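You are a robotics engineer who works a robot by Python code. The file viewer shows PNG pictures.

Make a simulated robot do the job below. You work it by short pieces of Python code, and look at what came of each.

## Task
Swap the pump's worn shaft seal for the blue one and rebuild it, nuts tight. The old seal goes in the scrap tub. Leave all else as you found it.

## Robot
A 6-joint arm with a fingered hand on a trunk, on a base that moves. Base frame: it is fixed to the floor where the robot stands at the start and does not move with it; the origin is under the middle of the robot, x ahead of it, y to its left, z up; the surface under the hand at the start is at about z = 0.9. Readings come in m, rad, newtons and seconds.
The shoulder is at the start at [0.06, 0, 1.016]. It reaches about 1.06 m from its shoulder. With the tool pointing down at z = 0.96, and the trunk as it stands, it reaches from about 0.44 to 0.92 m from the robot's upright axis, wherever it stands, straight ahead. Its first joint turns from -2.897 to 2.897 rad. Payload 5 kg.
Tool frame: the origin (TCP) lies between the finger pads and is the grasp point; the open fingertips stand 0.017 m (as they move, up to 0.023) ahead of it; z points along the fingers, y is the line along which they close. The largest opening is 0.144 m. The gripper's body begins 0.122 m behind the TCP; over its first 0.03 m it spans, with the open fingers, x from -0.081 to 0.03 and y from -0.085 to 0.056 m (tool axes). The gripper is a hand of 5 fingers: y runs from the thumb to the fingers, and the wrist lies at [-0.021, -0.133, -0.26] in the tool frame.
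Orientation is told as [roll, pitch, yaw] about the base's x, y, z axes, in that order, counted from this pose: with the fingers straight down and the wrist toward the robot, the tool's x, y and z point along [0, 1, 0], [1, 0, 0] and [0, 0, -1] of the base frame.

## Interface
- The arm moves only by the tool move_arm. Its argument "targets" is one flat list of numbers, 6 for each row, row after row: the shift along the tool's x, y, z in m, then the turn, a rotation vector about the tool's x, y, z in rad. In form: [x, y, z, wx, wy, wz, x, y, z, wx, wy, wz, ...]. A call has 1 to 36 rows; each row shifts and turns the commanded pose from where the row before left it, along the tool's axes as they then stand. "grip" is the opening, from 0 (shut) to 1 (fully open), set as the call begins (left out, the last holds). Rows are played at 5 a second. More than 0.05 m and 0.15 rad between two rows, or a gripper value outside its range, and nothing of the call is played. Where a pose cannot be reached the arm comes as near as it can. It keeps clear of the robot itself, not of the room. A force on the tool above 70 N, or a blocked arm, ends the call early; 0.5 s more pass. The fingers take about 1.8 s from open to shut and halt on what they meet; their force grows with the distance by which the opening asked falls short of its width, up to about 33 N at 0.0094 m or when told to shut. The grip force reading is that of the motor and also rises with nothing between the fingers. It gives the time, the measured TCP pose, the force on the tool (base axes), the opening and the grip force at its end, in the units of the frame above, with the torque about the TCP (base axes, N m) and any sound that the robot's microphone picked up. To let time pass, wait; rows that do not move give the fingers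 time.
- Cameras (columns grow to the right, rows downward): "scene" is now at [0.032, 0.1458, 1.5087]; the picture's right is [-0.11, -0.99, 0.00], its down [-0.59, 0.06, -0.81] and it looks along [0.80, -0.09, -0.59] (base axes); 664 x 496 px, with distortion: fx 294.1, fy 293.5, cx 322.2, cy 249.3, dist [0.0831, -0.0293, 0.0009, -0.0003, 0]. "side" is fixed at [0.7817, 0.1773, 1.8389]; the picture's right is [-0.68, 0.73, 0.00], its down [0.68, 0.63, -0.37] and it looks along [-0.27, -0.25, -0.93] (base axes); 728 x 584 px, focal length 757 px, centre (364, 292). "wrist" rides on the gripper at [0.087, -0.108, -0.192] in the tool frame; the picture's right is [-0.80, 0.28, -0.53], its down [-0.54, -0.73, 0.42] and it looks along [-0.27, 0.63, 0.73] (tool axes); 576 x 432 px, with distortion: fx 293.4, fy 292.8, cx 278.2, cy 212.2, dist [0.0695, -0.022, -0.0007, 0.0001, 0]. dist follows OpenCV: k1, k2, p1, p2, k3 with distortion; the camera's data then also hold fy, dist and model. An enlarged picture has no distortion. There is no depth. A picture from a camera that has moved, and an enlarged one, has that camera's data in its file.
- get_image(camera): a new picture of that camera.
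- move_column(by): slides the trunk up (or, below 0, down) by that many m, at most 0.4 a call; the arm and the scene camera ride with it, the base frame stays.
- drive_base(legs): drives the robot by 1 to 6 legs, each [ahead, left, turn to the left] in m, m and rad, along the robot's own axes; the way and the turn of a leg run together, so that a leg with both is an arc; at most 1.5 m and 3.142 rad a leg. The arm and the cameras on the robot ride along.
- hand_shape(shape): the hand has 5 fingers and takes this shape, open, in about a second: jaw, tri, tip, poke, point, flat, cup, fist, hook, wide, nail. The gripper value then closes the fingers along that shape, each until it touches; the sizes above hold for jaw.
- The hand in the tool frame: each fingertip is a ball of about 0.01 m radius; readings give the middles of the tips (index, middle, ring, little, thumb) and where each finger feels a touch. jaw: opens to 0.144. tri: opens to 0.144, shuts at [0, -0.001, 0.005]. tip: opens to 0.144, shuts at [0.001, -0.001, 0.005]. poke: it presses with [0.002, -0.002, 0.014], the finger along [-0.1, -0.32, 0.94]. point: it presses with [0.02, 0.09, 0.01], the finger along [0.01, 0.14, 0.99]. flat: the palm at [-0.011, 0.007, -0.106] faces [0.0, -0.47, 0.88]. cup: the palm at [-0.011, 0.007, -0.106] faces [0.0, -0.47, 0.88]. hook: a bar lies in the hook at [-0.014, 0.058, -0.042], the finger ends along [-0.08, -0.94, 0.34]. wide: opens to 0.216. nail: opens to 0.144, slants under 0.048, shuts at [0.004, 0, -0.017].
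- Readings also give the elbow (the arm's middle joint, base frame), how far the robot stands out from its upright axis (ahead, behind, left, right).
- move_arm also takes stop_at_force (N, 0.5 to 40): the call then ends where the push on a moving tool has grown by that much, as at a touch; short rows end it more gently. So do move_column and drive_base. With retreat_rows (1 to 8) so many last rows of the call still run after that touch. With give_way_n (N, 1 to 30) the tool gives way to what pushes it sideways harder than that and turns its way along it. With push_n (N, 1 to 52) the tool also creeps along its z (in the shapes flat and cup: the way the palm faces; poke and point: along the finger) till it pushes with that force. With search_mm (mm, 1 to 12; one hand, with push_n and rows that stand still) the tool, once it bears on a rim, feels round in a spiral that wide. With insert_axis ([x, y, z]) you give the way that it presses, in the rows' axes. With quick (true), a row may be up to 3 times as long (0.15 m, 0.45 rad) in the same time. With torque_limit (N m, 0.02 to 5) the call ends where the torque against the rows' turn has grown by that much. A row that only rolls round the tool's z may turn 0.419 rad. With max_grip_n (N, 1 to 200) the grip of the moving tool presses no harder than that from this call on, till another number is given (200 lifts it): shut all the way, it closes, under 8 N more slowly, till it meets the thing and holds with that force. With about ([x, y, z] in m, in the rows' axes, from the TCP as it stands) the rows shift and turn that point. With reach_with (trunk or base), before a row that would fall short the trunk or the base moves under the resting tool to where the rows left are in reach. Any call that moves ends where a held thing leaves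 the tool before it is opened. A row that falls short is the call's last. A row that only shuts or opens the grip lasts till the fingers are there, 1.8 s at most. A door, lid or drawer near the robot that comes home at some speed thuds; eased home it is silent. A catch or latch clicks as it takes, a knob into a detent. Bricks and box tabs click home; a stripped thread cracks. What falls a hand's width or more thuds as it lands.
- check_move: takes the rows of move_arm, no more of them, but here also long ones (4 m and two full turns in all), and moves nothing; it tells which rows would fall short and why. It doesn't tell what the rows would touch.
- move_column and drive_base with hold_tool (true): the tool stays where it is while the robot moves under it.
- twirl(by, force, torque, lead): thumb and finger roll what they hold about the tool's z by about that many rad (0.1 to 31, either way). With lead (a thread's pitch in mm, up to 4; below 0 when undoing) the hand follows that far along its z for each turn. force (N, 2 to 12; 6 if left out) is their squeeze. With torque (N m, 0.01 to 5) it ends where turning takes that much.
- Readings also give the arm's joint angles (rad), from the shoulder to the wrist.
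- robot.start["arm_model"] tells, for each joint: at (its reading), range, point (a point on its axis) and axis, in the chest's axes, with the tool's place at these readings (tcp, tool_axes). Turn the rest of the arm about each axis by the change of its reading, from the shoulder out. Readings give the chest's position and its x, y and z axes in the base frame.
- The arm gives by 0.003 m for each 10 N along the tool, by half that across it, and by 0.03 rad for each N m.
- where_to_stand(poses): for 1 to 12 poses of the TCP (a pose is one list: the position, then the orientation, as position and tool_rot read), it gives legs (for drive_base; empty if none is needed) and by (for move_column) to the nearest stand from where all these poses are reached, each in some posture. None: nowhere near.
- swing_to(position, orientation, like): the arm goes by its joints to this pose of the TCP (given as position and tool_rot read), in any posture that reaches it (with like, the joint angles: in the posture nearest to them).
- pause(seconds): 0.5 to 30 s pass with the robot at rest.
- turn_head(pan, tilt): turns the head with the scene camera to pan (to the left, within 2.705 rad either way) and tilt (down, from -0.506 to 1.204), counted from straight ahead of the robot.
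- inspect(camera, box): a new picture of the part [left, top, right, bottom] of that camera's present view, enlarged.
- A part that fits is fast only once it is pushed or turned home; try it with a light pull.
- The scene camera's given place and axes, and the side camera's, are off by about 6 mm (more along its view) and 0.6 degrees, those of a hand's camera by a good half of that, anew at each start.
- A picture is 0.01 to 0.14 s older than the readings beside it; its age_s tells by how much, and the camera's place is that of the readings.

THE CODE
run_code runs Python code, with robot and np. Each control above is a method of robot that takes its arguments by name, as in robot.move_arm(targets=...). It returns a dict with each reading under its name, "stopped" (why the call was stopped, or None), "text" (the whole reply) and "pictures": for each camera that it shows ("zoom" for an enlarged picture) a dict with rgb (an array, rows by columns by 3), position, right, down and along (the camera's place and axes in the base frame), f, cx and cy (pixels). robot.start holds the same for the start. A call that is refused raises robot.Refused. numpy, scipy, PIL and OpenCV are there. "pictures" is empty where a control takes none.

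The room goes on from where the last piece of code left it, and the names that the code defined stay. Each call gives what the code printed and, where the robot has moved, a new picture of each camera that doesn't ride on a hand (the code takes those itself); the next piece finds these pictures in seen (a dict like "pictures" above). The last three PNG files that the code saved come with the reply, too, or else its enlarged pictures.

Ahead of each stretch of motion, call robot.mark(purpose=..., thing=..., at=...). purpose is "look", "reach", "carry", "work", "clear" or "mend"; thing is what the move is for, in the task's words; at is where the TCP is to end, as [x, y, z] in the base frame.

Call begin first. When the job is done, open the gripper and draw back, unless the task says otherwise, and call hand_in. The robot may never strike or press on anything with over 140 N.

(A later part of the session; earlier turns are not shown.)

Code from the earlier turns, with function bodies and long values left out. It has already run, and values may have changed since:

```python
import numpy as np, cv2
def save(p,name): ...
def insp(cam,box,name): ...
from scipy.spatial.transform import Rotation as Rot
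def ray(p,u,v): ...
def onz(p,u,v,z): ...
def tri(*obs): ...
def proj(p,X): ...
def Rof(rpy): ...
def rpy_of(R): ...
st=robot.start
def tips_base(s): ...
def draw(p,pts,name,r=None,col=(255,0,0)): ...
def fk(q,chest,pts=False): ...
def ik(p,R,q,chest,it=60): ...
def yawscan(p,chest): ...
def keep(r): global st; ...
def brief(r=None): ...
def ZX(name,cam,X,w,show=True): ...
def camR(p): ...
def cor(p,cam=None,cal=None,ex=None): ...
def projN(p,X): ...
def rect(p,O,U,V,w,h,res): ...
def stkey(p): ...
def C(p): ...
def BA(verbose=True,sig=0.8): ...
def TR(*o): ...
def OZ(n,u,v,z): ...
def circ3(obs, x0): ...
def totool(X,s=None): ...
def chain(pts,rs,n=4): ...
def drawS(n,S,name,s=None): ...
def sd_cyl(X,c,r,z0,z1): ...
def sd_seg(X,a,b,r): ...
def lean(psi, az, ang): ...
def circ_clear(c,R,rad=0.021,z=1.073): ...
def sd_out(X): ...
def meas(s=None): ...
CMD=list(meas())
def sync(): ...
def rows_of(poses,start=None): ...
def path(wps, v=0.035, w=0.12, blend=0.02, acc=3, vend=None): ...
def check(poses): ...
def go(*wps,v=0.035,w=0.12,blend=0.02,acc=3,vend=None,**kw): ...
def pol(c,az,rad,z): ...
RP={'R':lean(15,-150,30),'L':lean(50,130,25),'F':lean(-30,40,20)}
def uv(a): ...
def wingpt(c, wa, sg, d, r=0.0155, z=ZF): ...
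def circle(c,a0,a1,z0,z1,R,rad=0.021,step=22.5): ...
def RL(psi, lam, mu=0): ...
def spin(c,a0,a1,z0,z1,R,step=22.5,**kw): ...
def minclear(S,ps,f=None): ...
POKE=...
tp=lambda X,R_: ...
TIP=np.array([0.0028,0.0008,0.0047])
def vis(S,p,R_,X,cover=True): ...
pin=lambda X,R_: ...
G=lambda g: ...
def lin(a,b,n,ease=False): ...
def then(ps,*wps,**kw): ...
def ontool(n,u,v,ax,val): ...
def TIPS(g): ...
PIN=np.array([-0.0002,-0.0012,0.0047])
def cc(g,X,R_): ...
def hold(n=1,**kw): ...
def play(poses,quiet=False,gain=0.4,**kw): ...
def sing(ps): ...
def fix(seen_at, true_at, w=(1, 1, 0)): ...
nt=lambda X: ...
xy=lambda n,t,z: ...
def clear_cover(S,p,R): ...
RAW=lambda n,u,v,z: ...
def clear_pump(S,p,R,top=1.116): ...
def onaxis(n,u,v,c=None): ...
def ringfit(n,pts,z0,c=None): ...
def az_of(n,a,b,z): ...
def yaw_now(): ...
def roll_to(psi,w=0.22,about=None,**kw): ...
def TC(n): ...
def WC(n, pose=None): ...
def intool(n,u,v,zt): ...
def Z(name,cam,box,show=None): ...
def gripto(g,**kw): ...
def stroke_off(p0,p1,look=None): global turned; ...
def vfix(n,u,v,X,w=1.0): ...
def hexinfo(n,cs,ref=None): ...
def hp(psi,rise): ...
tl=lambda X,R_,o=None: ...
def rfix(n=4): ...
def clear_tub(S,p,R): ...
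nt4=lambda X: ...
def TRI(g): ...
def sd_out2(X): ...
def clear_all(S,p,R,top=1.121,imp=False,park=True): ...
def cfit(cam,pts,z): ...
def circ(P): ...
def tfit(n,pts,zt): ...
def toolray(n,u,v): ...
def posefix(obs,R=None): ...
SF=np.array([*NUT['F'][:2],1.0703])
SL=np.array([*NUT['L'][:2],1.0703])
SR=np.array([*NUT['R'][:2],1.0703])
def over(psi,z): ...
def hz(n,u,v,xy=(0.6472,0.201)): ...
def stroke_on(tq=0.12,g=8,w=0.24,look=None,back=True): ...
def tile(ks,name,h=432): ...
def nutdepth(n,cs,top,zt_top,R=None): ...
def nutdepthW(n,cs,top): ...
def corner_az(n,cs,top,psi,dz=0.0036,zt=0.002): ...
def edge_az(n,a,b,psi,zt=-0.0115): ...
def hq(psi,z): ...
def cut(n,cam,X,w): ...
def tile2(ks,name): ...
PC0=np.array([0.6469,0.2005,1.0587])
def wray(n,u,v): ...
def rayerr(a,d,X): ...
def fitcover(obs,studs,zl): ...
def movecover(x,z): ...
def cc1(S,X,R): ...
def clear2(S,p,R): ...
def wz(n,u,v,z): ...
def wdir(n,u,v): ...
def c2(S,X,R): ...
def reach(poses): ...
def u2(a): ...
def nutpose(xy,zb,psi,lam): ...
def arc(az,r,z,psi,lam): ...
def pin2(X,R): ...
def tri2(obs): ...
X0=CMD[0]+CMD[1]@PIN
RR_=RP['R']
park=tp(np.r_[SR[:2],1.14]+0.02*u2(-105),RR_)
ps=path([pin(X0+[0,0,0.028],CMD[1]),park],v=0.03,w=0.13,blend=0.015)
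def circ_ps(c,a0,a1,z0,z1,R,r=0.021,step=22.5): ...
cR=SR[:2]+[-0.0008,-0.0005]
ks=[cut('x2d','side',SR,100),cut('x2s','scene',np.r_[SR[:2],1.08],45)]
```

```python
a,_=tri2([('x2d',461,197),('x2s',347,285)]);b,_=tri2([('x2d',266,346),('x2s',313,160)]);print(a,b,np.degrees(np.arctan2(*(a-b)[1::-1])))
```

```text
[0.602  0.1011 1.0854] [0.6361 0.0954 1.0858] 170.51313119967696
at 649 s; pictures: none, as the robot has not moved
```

```python
play(circ_ps(cR,-885,-1560,1.0788,1.0765,RR_),gain=0)
print(st['fingertips'][0])
ks=[cut('x2d','side',SR,100),cut('x2s','scene',np.r_[SR[:2],1.08],45)]
tile2(ks,'t1.png')
```

```text
t 655.5 pos [0.6073 0.0772 1.0805] rpy [  8.2 -28.8  12.9] F [1.3, -1.5, -0.6] T [0.01, -0.04, -0.01] gap 0.0 gf 0.1 stop None
   off mm [2.  1.5 0.7] deg [-0.27 -0.   -0.06]
    touch: [[0.0118, 0.0029, 0.0028], -, -, -, -]
[0.0023, 0.0044, 0.0058]
at 656 s; pictures: scene, side, t1.png
```

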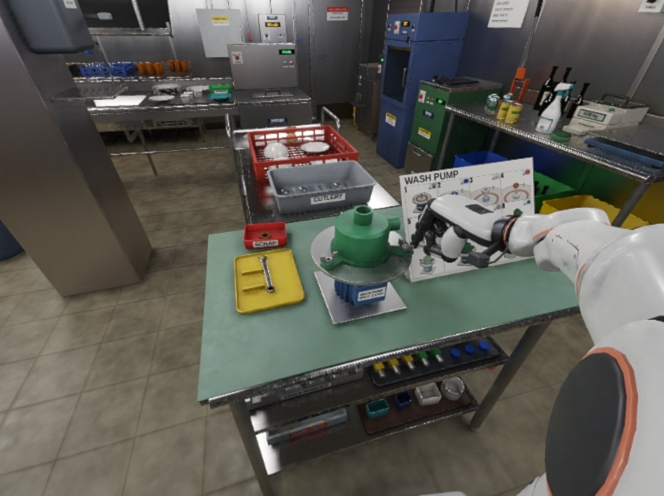

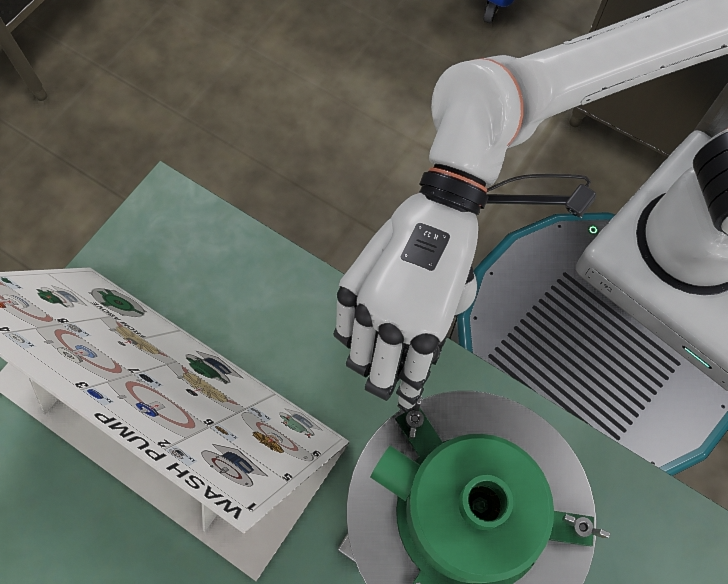

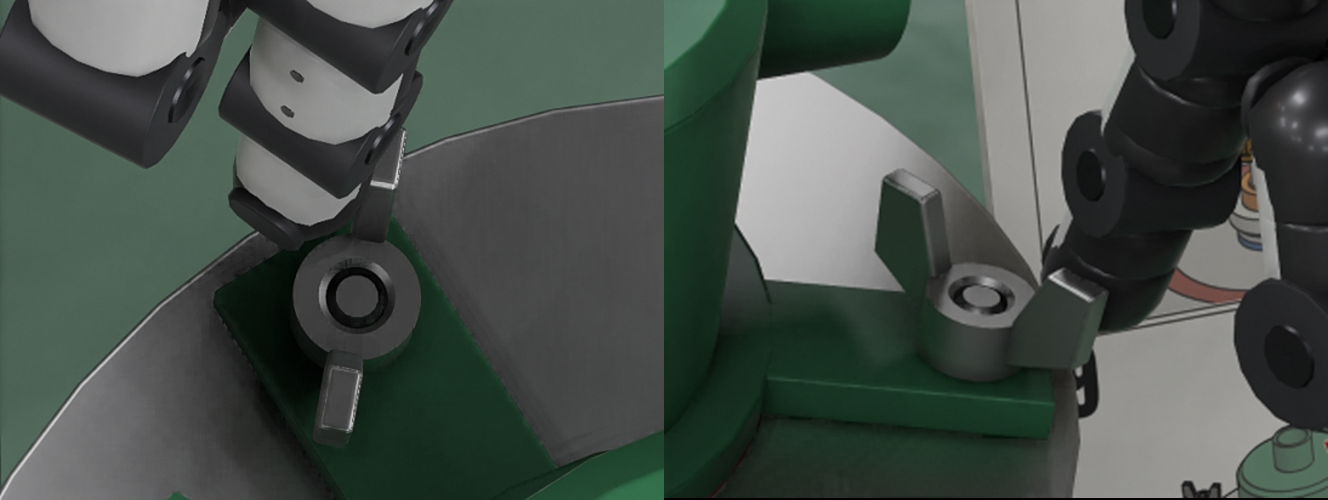

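```python
b,_=tri2([('x2d',341,399),('x2s',248,183)]);print(b,np.degrees(np.arctan2(*(b-SR)[1::-1])))
def fing(c):
    p,R=meas();X=p+R@np.array(st['fingertips'][0]);Xc=CMD[0]+CMD[1]@TIP
    F=np.array(st['ft_force']);T=np.array(st['ft_torque'])
    tz=T[2]+np.cross(p-np.r_[c[:2],p[2]],F)[2]
    d=X[:2]-c[:2];dc=Xc[:2]-c[:2]
    print('finger az %.0f r %.1f z %.4f | cmd az %.0f r %.1f | F'%(np.degrees(np.arctan2(d[1],d[0])),np.linalg.norm(d)*1e3,X[2],np.degrees(np.arctan2(dc[1],dc[0])),np.linalg.norm(dc)*1e3),F,'Tz about stud %.3f'%tz)
    return np.degrees(np.arctan2(dc[1],dc[0]))
fing(SR)
play(circ_ps(cR,-1560,-1860,1.0765,1.0755,RR_,step=12),gain=0,stop_at_force=4.5)
a=fing(SR)
ks=[cut('x2d','side',SR,100),cut('x2s','scene',np.r_[SR[:2],1.08],45)]
tile2(ks,'t1.png')
```

```text
[0.6339 0.1073 1.0835] 30.163785474092677
finger az -108 r 17.6 z 1.0779 | cmd az -121 r 21.8 | F [ 1.3 -1.5 -0.6] Tz about stud 0.034
t 658.2 pos [0.5995 0.1102 1.0799] rpy [  8.3 -28.8  13. ] F [-2.6, -0.4, -1.7] T [0.0, 0.01, 0.02] gap 0.0 gf 0.0 stop stopped in row 11: the force on the tool changed by as much as was asked; the commanded pose now lies on the row's line, as far along as the tool got
   off mm [-26.8  34.5   1.1] deg [-0.19  0.08  0.11]
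    touch: [[0.0041, 0.0113, 0.006], -, -, -, -]
finger az 140 r 23.8 z 1.0771 | cmd az 137 r 21.1 | F [-2.6 -0.4 -1.7] Tz about stud 0.058
at 658 s; pictures: scene, side, t1.png
```

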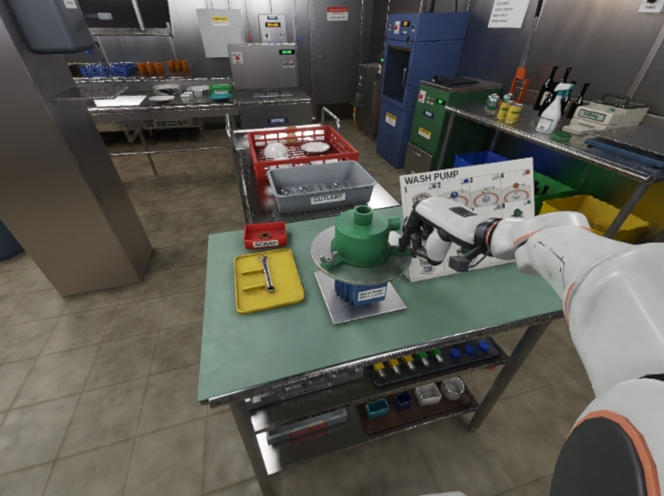

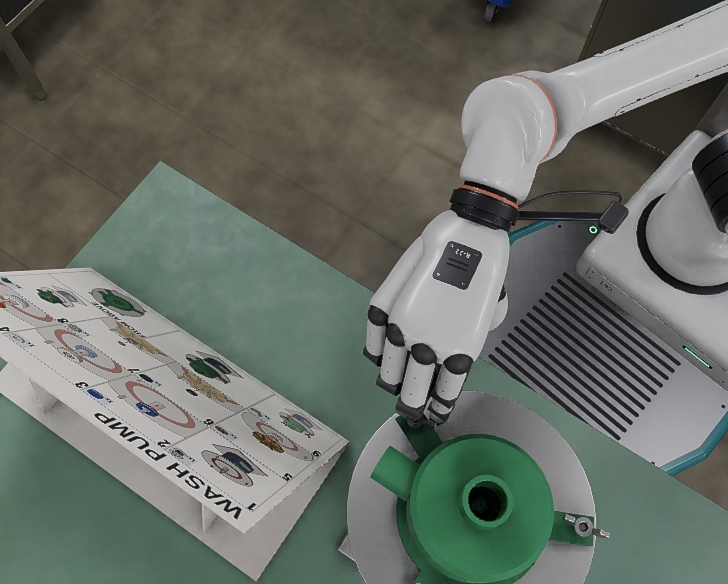

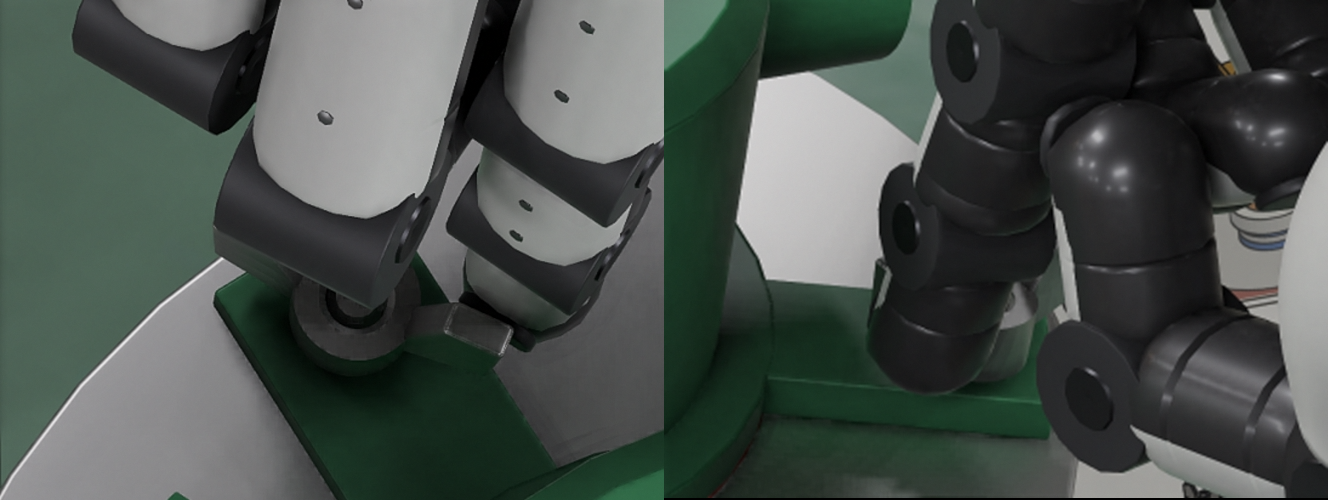

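```python
def tzs(c):
    p,R=meas();F=np.array(st['ft_force']);T=np.array(st['ft_torque'])
    return T[2]+np.cross(p-np.r_[c[:2],p[2]],F)[2]
def tighten(c,cc,a,R,z,goal=0.16,r=0.0195,da=9,nmax=7):
    for i in range(nmax):
        t=tzs(c)
        if t>=goal: break
        d=da if t<0.11 else da*0.6
        play([tp(np.r_[cc[:2],z]+r*u2(a-d/2),R),tp(np.r_[cc[:2],z]+r*u2(a-d),R)],gain=0,quiet=True);a-=d
        fing(c)
        if not st.get('touch') or not any(st['touch']) or st['stopped'] or 'crack' in st['text']: print('check',st['stopped']);break
    return a
a=tighten(SR,cR,137,RR_,1.076,nmax=4)
print(st['fingertips'][0],st['touch'])
ks=[cut('x2d','side',SR,100),cut('x2s','scene',np.r_[SR[:2],1.08],45),cut('x2w','wrist',np.r_[SR[:2],1.075],90)]
tile2(ks,'t1.png')
```

```text
finger az 136 r 26.3 z 1.0764 | cmd az 131 r 19.6 | F [-4.2 -2.3  0.5] Tz about stud 0.136
finger az 136 r 25.3 z 1.0742 | cmd az 125 r 19.5 | F [-6.4 -2.8 -0.9] Tz about stud 0.158
finger az 133 r 22.7 z 1.0763 | cmd az 120 r 19.4 | F [-8.6 -4.3 -0.6] Tz about stud 0.187
[0.0032, -0.001, 0.0038] [[0.0041, 0.0087, 0.0072], None, None, None, None]
at 661 s; pictures: scene, side, t1.png
```

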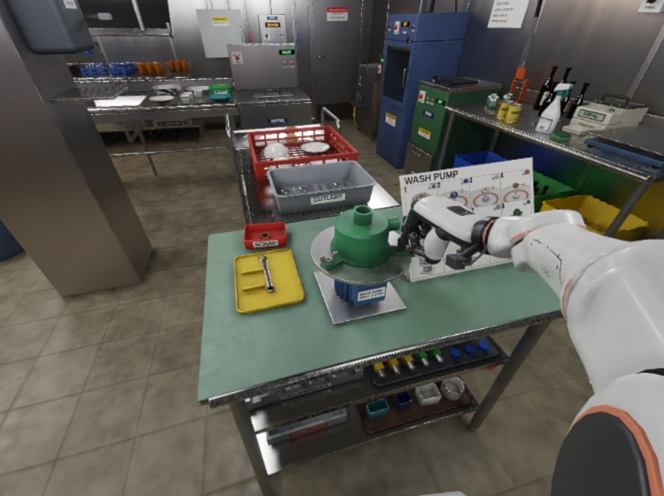

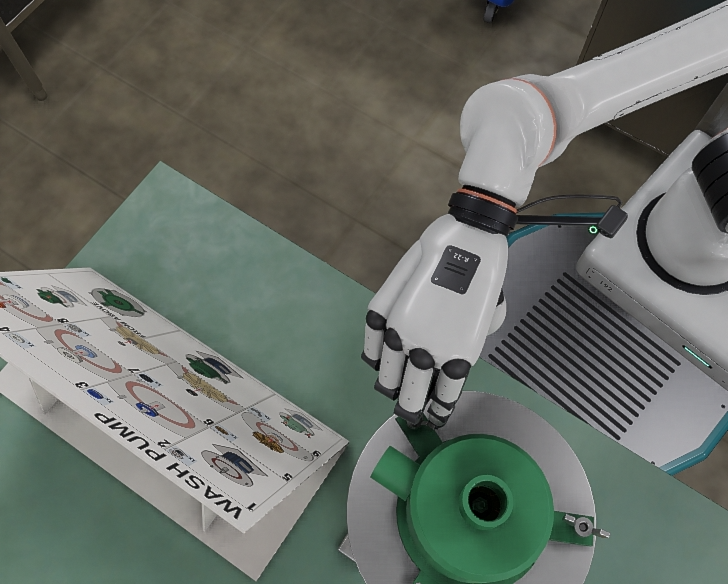

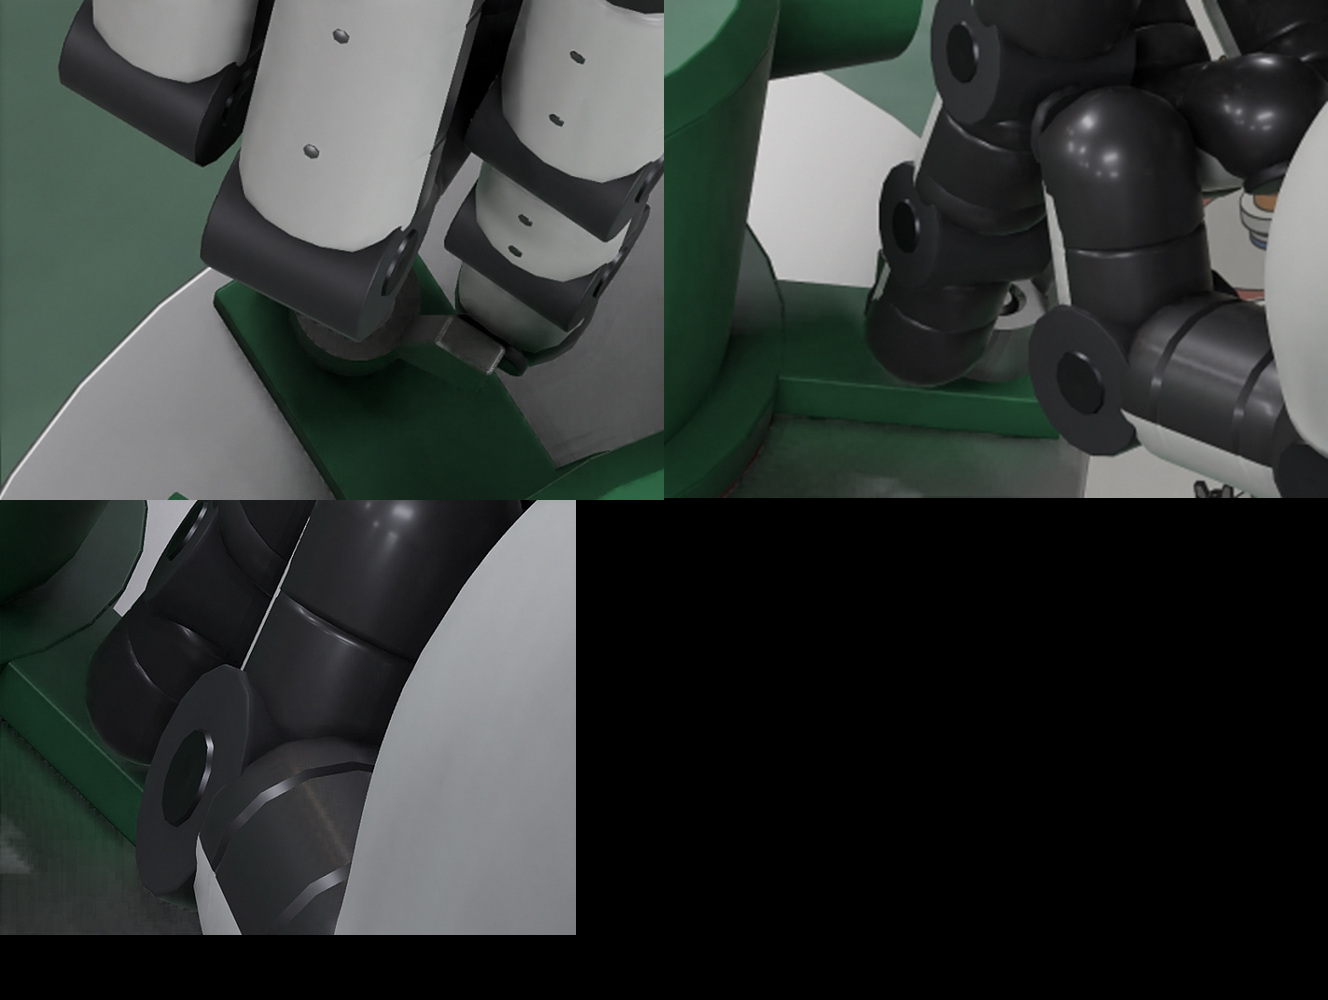

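```python
for u,v in ((480,328),(470,345)):
    w=OZ('x2d',u,v,1.0827);d=w-SR;print(np.degrees(np.arctan2(d[1],d[0])),np.linalg.norm(d[:2]))
print(st['text'].split('head pan')[-1])
```

```text
107.43037741337295 0.017240932617349006
98.16818486170291 0.017175582003922128
, tilt: [-0.099, 0.658]
at 661 s; pictures: none, as the robot has not moved
```

```python
def vane(n,a,b):
    A=wz(n,*a,1.094);B=wz(n,*b,1.094);d=B-A;return round(np.degrees(np.arctan2(d[1],d[0]))%45,1)
print('h13',vane('h13',(335,171),(537,172)),'h15',vane('h15',(292,146),(489,73)),'h19',vane('h19',(335,222),(532,247)),'h21',vane('h21',(345,218),(538,248)),'h22',vane('h22',(332,272),(487,360)))
tile(['h13','h15','h21','h22'],'t1.png')
```

```text
h13 8.5 h15 8.5 h19 7.9 h21 6.5 h22 7.5
at 661 s; pictures: t1.png
```

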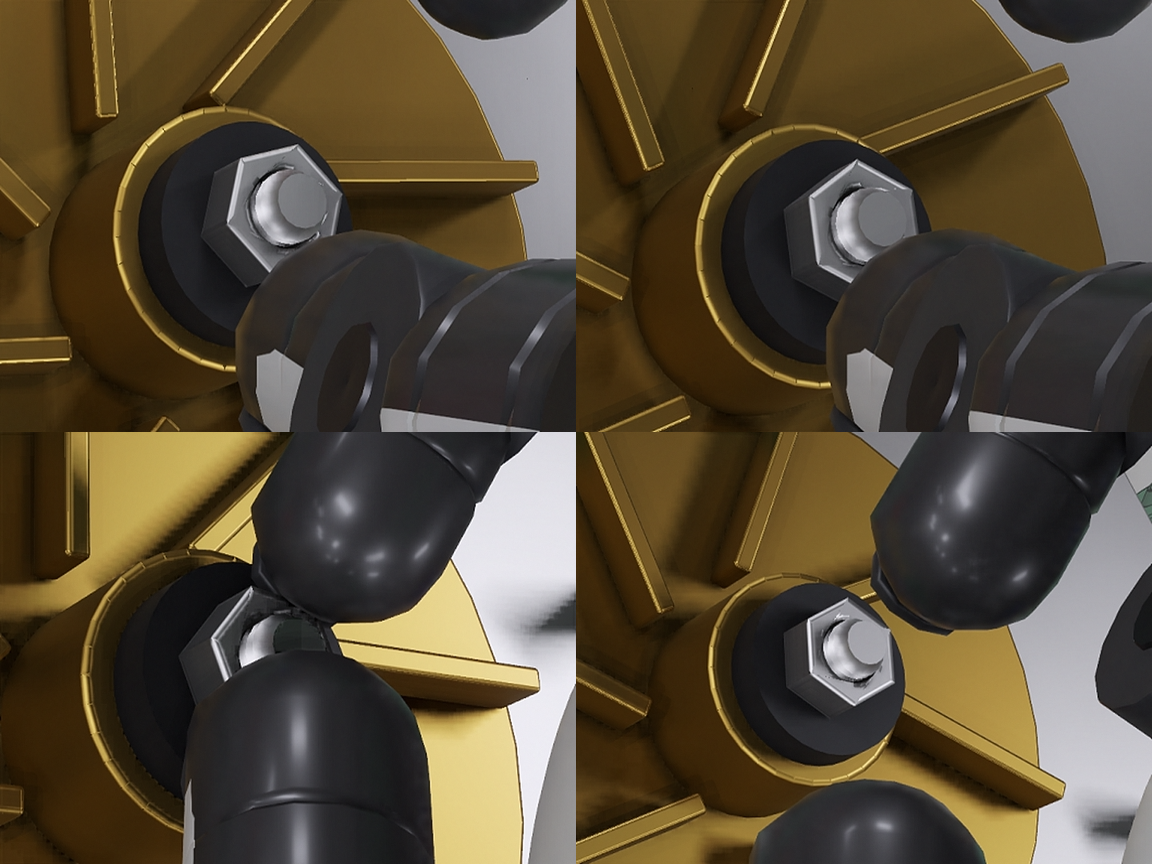

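```python
RLp=RP['L'];cL=SL[:2]+[0.0008,-0.0005]
from scipy.spatial.transform import Slerp
def mixR(A,B,t): return Slerp([0,1],Rot.from_matrix([A,B]))(t).as_matrix()
back=[tp(np.r_[cR,1.0765]+0.021*u2(150),RR_)]
for top,rr in ((1.14,0.115),(1.16,0.11),(1.18,0.10),(1.15,0.125)):
    wps=[tp(np.r_[cR,1.108]+0.024*u2(170),RR_),tp(np.r_[PC0[:2],top]+rr*u2(200),mixR(RR_,RLp,0.38)),tp(np.r_[PC0[:2],top]+rr*u2(160),mixR(RR_,RLp,0.75)),tp(np.r_[cL,1.108]+0.023*u2(180),RLp),tp(np.r_[cL,1.0815]+0.0215*u2(180),RLp)]
    ps=back+path(wps,v=0.032,w=0.13,blend=0.012)
    print(top,rr,len(ps),minclear(POKE,ps));check(ps)
```

```text
1.14 0.115 13 8.4
check: would fall short: row 6 (row 6: the arm would meet the robot's body; short by 0.015 m and 0.07 rad; another posture of the arm reaches the last pose; with reach_with the robot looks for a place from which the rows are in reach)
fingertips at the last pose, as now bent (base frame): [[0.563, 0.289, 1.082], [0.552, 0.3, 1.154], [0.562, 0.286, 1.174], [0.57, 0.278, 1.19], [0.539, 0.309, 1.136]]
1.16 0.11 13 8.4
check: every row is in reach
fingertips at the last pose, as now bent (base frame): [[0.563, 0.289, 1.082], [0.552, 0.299, 1.154], [0.562, 0.286, 1.174], [0.57, 0.278, 1.19], [0.539, 0.309, 1.136]]
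1.18 0.1 14 8.4
check: every row is in reach
fingertips at the last pose, as now bent (base frame): [[0.563, 0.289, 1.083], [0.552, 0.3, 1.154], [0.562, 0.286, 1.174], [0.57, 0.278, 1.19], [0.539, 0.309, 1.136]]
1.15 0.125 13 8.4
check: would fall short: row 6, 7 (row 6: the arm would meet the robot's body; short by 0.029 m and 0.105 rad; another posture of the arm reaches the last pose; with reach_with the robot looks for a place from which the rows are in reach)
fingertips at the last pose, as now bent (base frame): [[0.563, 0.289, 1.082], [0.552, 0.3, 1.154], [0.562, 0.286, 1.174], [0.57, 0.278, 1.19], [0.539, 0.309, 1.136]]
at 661 s; pictures: scene, side
```

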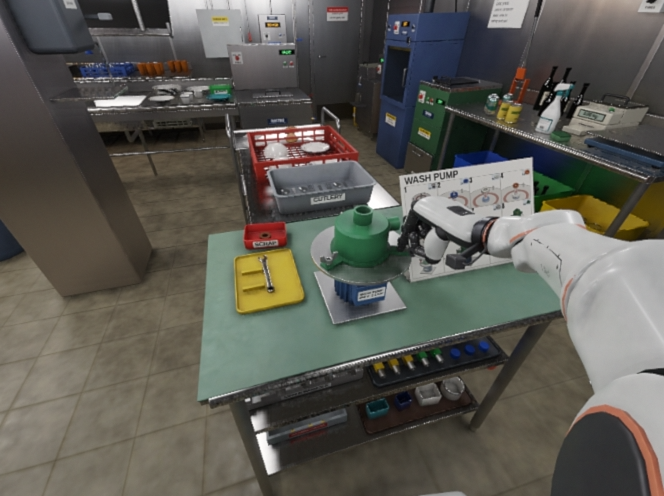

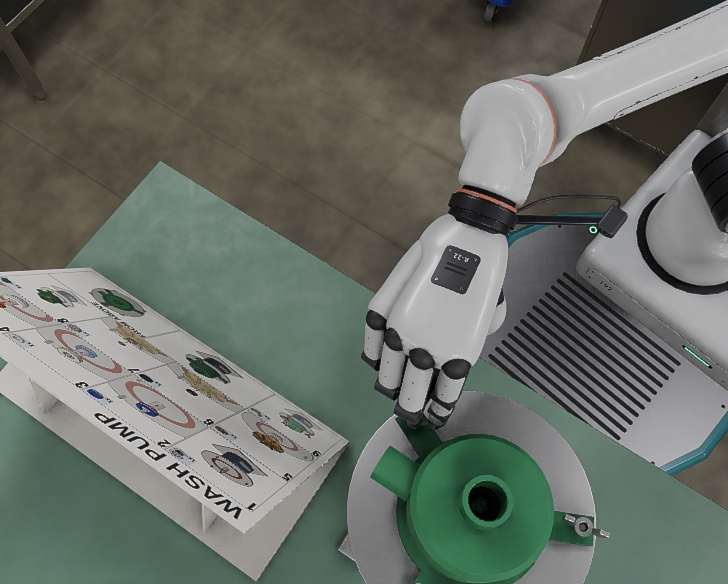

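```python
top,rr=1.172,0.105
wps=[tp(np.r_[cR,1.108]+0.024*u2(170),RR_),tp(np.r_[PC0[:2],top]+rr*u2(200),mixR(RR_,RLp,0.38)),tp(np.r_[PC0[:2],top]+rr*u2(160),mixR(RR_,RLp,0.75)),tp(np.r_[cL,1.108]+0.023*u2(180),RLp),tp(np.r_[cL,1.0815]+0.0215*u2(180),RLp)]
robot.mark(purpose='clear',thing='right wing nut',at=list(wps[0][0]))
play(back,gain=0,quiet=True)
ps=path(wps,v=0.032,w=0.13,blend=0.012)
robot.mark(purpose='reach',thing='left wing nut',at=list(wps[-1][0]))
play(ps,gain=0)
fing(SL)
ks=[cut('x3d','side',SL,100),cut('x3s','scene',np.r_[SL[:2],1.08],45),cut('x3R','side',SR,100),cut('x3Rs','scene',np.r_[SR[:2],1.08],45)]
tile2(ks,'t1.png')
```

```text
t 665.0 pos [0.5664 0.2895 1.0894] rpy [-24.9   4.1  49.2] F [0.4, 0.2, 1.1] T [-0.03, -0.02, 0.01] gap 0.0 gf 0.0 stop None
   off mm [0.8 2.6 2.4] deg [-0.02 -0.24  0.09]
finger az 175 r 20.4 z 1.0854 | cmd az -179 r 20.7 | F [0.4 0.2 1.1] Tz about stud 0.005
at 665 s; pictures: scene, side, t1.png
```

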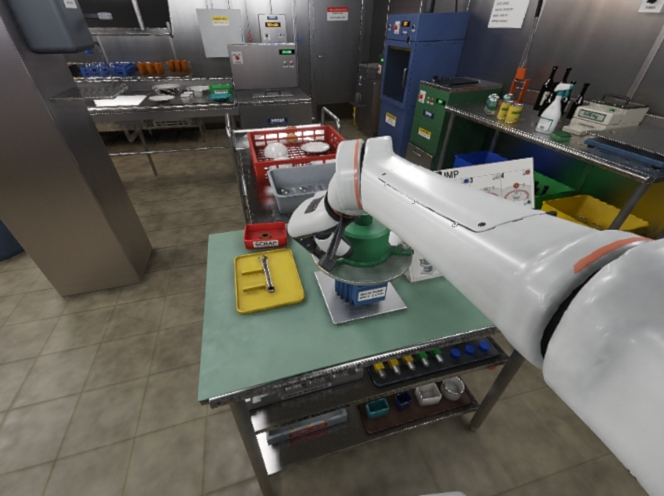

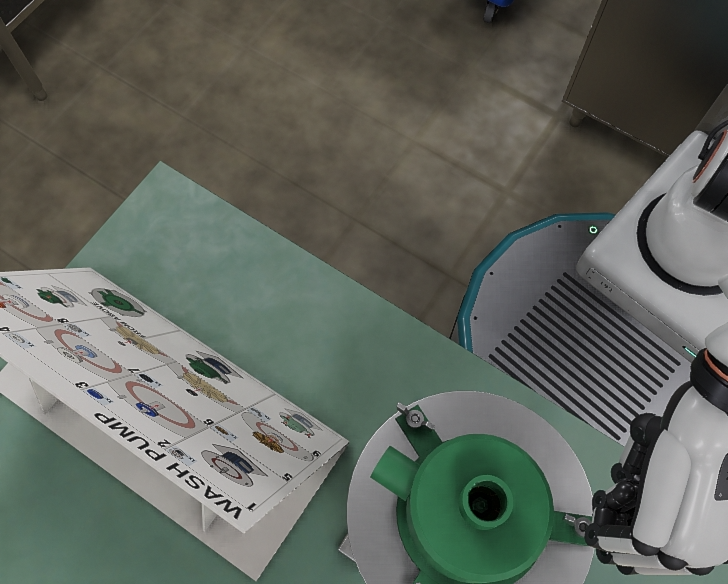

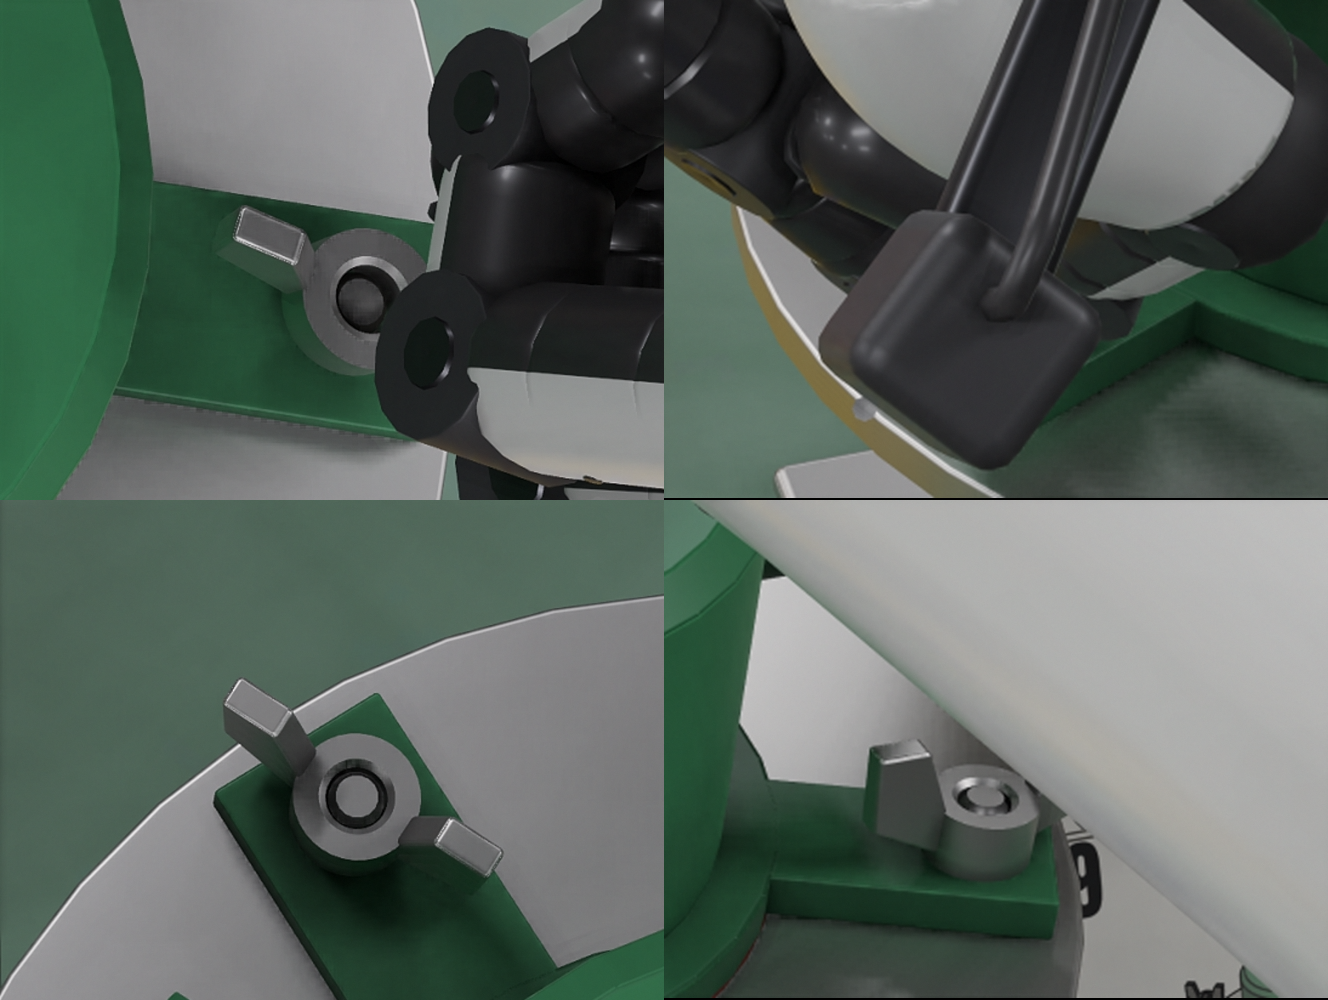

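```python
a=OZ('x3R',258,208,1.0827);b=OZ('x3R',470,347,1.0827);print(np.degrees(np.arctan2(*(b-a)[1::-1])),tri2([('x3R',470,347),('x3Rs',236,251)]))
ZX('x3w','wrist',np.r_[SL[:2],1.078],100)
print(st['fingertips'][0],CMD[0])
```

```text
99.18340535677807 (array([0.6163, 0.1155, 1.0829]), np.float64(0.02))
[0.0024, 0.0003, 0.0033] [0.5656 0.2869 1.087 ]
at 665 s; pictures: x3w.png
```

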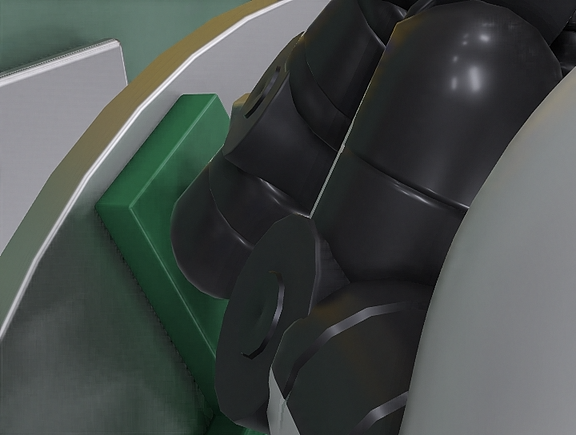

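```python
robot.mark(purpose='work',thing='left wing nut',at=list(tp(np.r_[cL,1.076]+0.021*u2(130),RLp)[0]))
cL=SL[:2]+[0.0005,-0.001]
q=circ_ps(cL,180,-1080,1.0798,1.0757,RLp);print(len(q))
play(q[:28],gain=0);fing(SL)
if not st['stopped']:
    play(q[28:],gain=0);fing(SL)
ks=[cut('x3d','side',SL,100),cut('x3s','scene',np.r_[SL[:2],1.08],45),cut('x3w','wrist',np.r_[SL[:2],1.078],100)]
tile2(ks,'t1.png')
```

```text
56
t 671.1 pos [0.5868 0.2685 1.0846] rpy [-25.    4.1  49.1] F [3.5, 1.8, 0.3] T [0.0, -0.01, -0.05] gap 0.0 gf 0.1 stop None
   off mm [-0.   3.1  1.4] deg [-0.14 -0.37  0.05]
    touch: [[0.0081, 0.0063, 0.0002], -, -, -, -]
finger az -67 r 16.0 z 1.0768 | cmd az -89 r 22.0 | F [3.5 1.8 0.3] Tz about stud 0.020
t 677.2 pos [0.6089 0.2891 1.0813] rpy [-24.9   4.1  49.2] F [2.0, 1.9, 0.3] T [-0.03, -0.03, 0.0] gap 0.0 gf 0.0 stop None
   off mm [1.1 2.7 0.1] deg [-0.11 -0.25  0.1 ]
    touch: [[0.0022, -0.0085, 0.0066], -, -, -, -]
finger az 2 r 21.7 z 1.0762 | cmd az -3 r 21.5 | F [2.  1.9 0.3] Tz about stud 0.041
at 678 s; pictures: scene, side, t1.png
```

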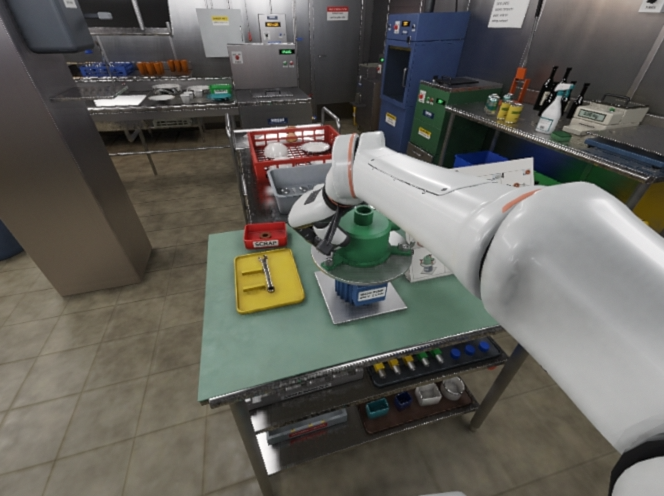

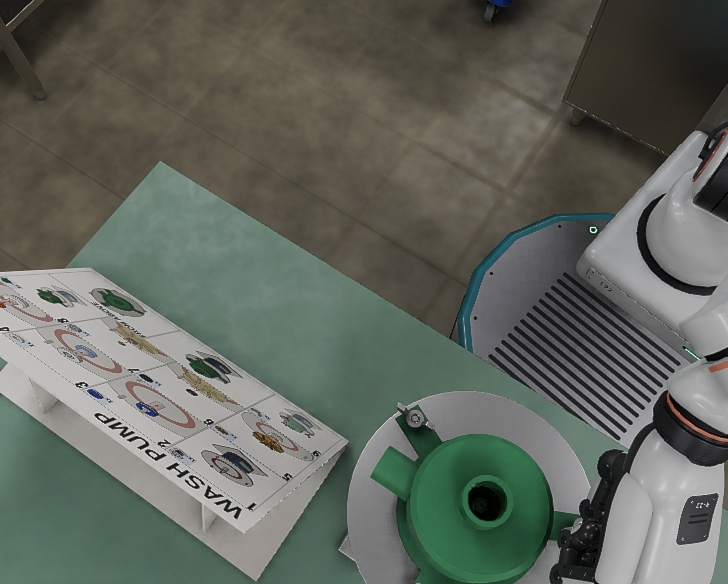

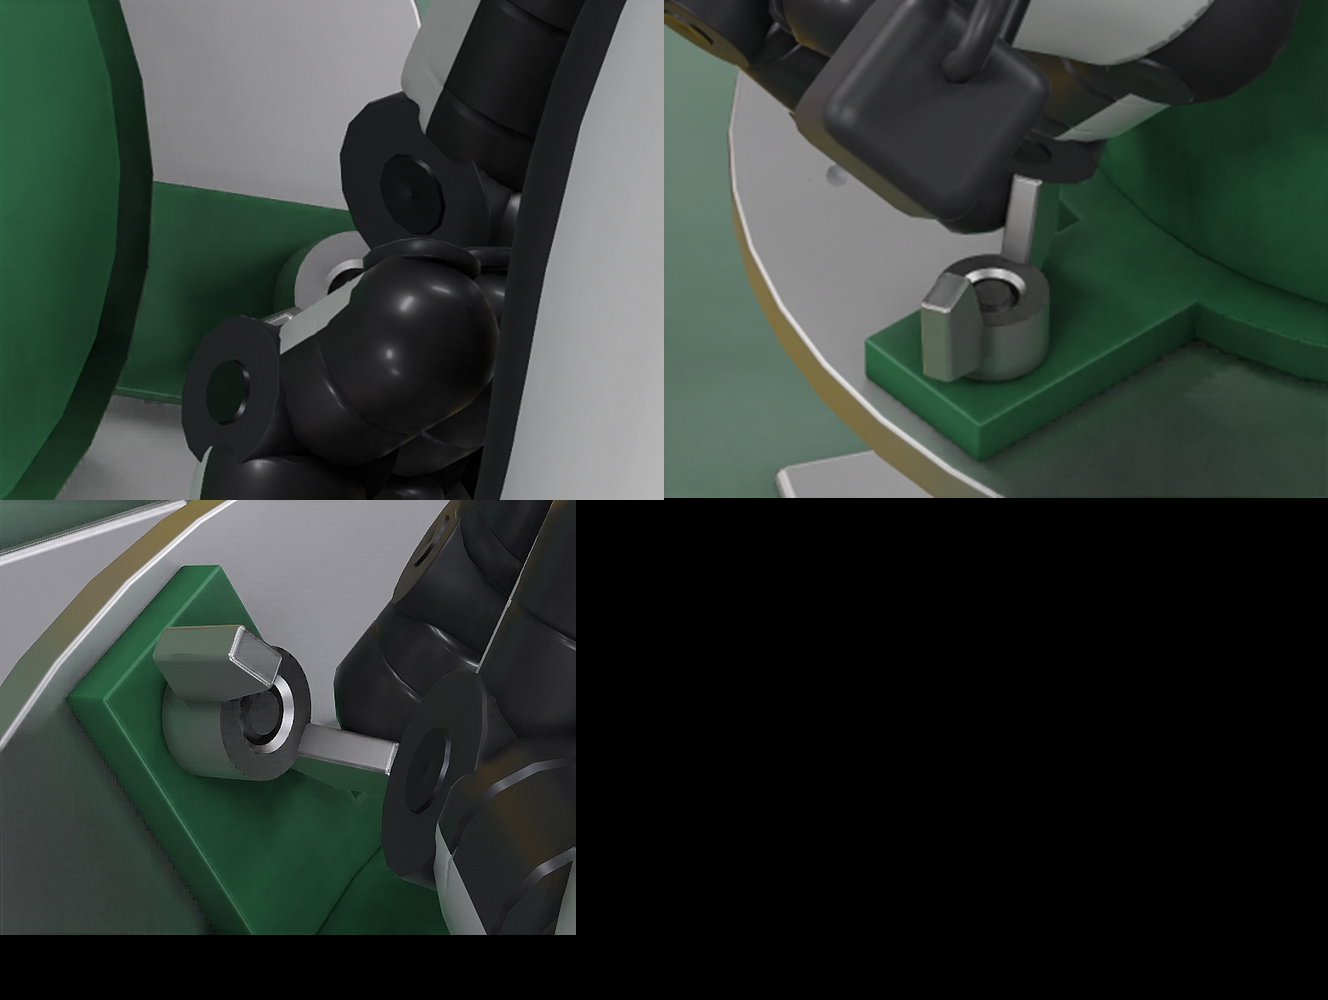

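```python
print('hub top',hz('x3s',332,289,SL[:2]+[0.001,0]), 'ref R seated',hz('x3Rs',321,293,SR[:2]),'R at 110deg before',)
w=OZ('x3s',281,291,1.0835);print(w,np.degrees(np.arctan2(*(w-SL)[1::-1])),np.linalg.norm((w-SL)[:2]))
h=wz('x3w',265,213,1.0707);s=wz('x3w',260,214,1.0703);print(h,s, wdir('x3w',265,213))
ZX('x4w','wrist',np.r_[SL[:2],1.07],48)
```

```text
hub top [0.5871 0.2872 1.0712] ref R seated [0.6186 0.0986 1.0713] R at 110deg before
[0.5725 0.2968 1.0835] 147.49278964424556 0.01623382118464202
[0.5852 0.2863 1.0707] [0.5846 0.2862 1.0703] [ 1.0327 -0.2023]
at 678 s; pictures: x4w.png
```

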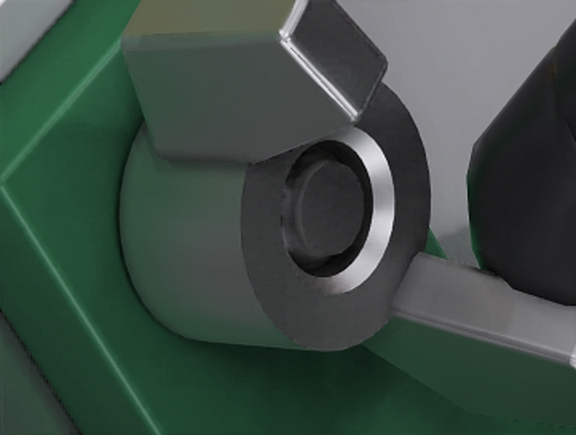

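```python
play(circ_ps(cL,-1080,-1128,1.0757,1.0755,RLp,r=0.0205,step=10),gain=0,quiet=True);fing(SL)
if tzs(SL)<0.1:
    play(circ_ps(cL,-1128,-1143,1.0755,1.0755,RLp,r=0.0205,step=7.5),gain=0,quiet=True);fing(SL)
ks=[cut('x3d','side',SL,100),cut('x3s','scene',np.r_[SL[:2],1.08],45),cut('x3w','wrist',np.r_[SL[:2],1.078],100)]
tile2(ks,'t1.png')
```

```text
finger az -53 r 20.6 z 1.0790 | cmd az -49 r 21.6 | F [1.4 1.  0.1] Tz about stud 0.018
finger az -61 r 19.9 z 1.0777 | cmd az -63 r 21.6 | F [ 1.3 -0.6  1.3] Tz about stud 0.017
at 680 s; pictures: scene, side, t1.png
```

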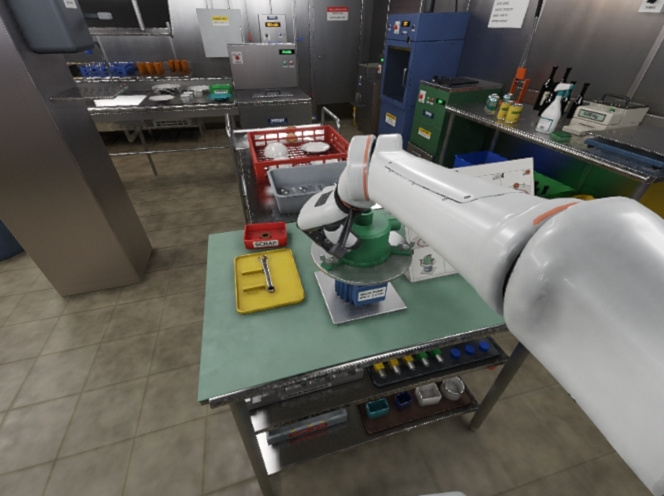

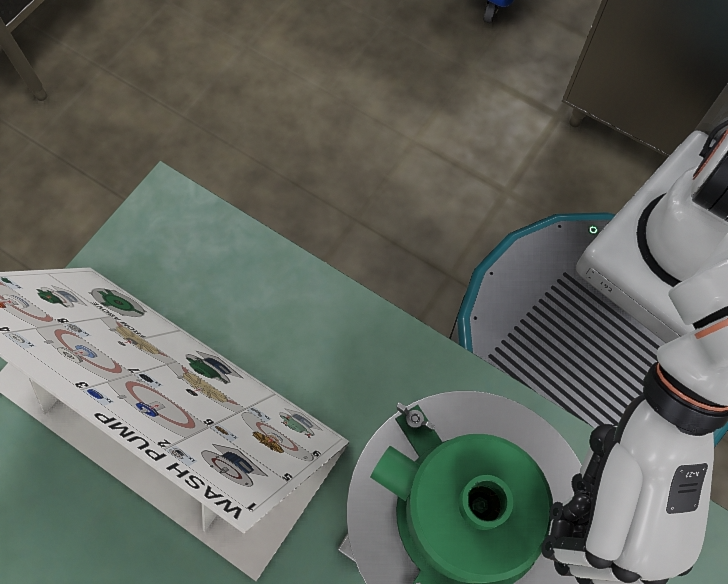

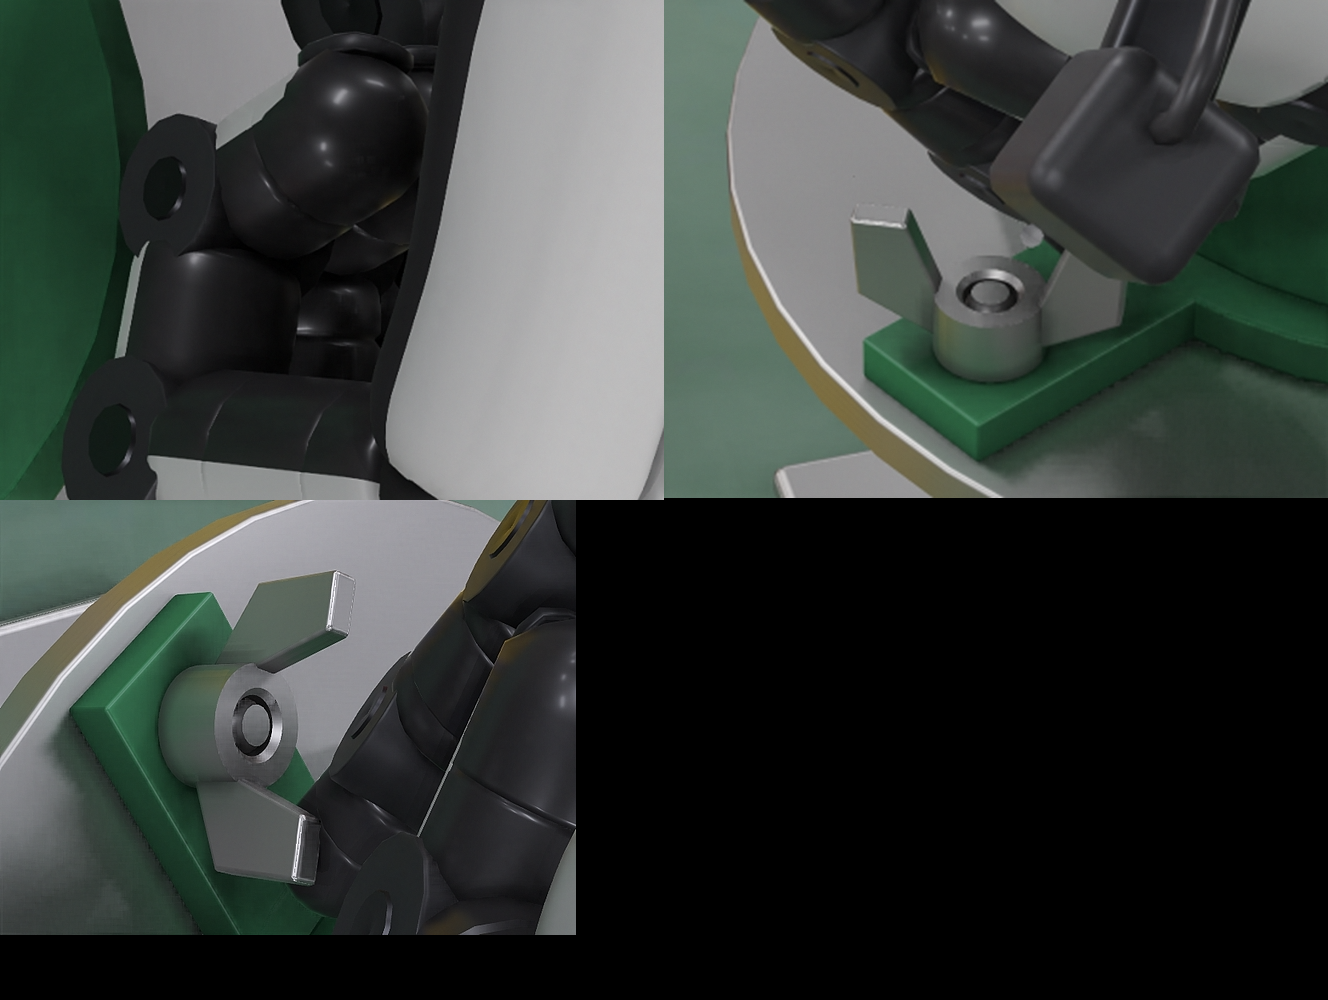

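```python
play(circ_ps(cL,-1143,-1290,1.0755,1.0750,RLp,r=0.0205,step=9),gain=0,stop_at_force=5.5);aL=fing(SL)
ks=[cut('x3d','side',SL,100),cut('x3w','wrist',np.r_[SL[:2],1.078],100)]
tile2(ks,'t1.png')
```

```text
t 682.2 pos [0.5819 0.2671 1.0834] rpy [-24.9   4.1  49.1] F [0.8, -0.1, 0.4] T [0.03, 0.01, 0.01] gap 0.0 gf 0.0 stop stopped in row 7: the force on the tool changed by as much as was asked; the commanded pose now lies on the row's line, as far along as the tool got
   off mm [ 12.8 -29.6   2.9] deg [-0.07 -0.21  0.04]
    touch: [[0.0135, 0.0023, -0.0064], -, -, -, -]
finger az -115 r 25.8 z 1.0811 | cmd az -102 r 21.3 | F [ 0.8 -0.1  0.4] Tz about stud 0.027
at 682 s; pictures: scene, side, t1.png
```

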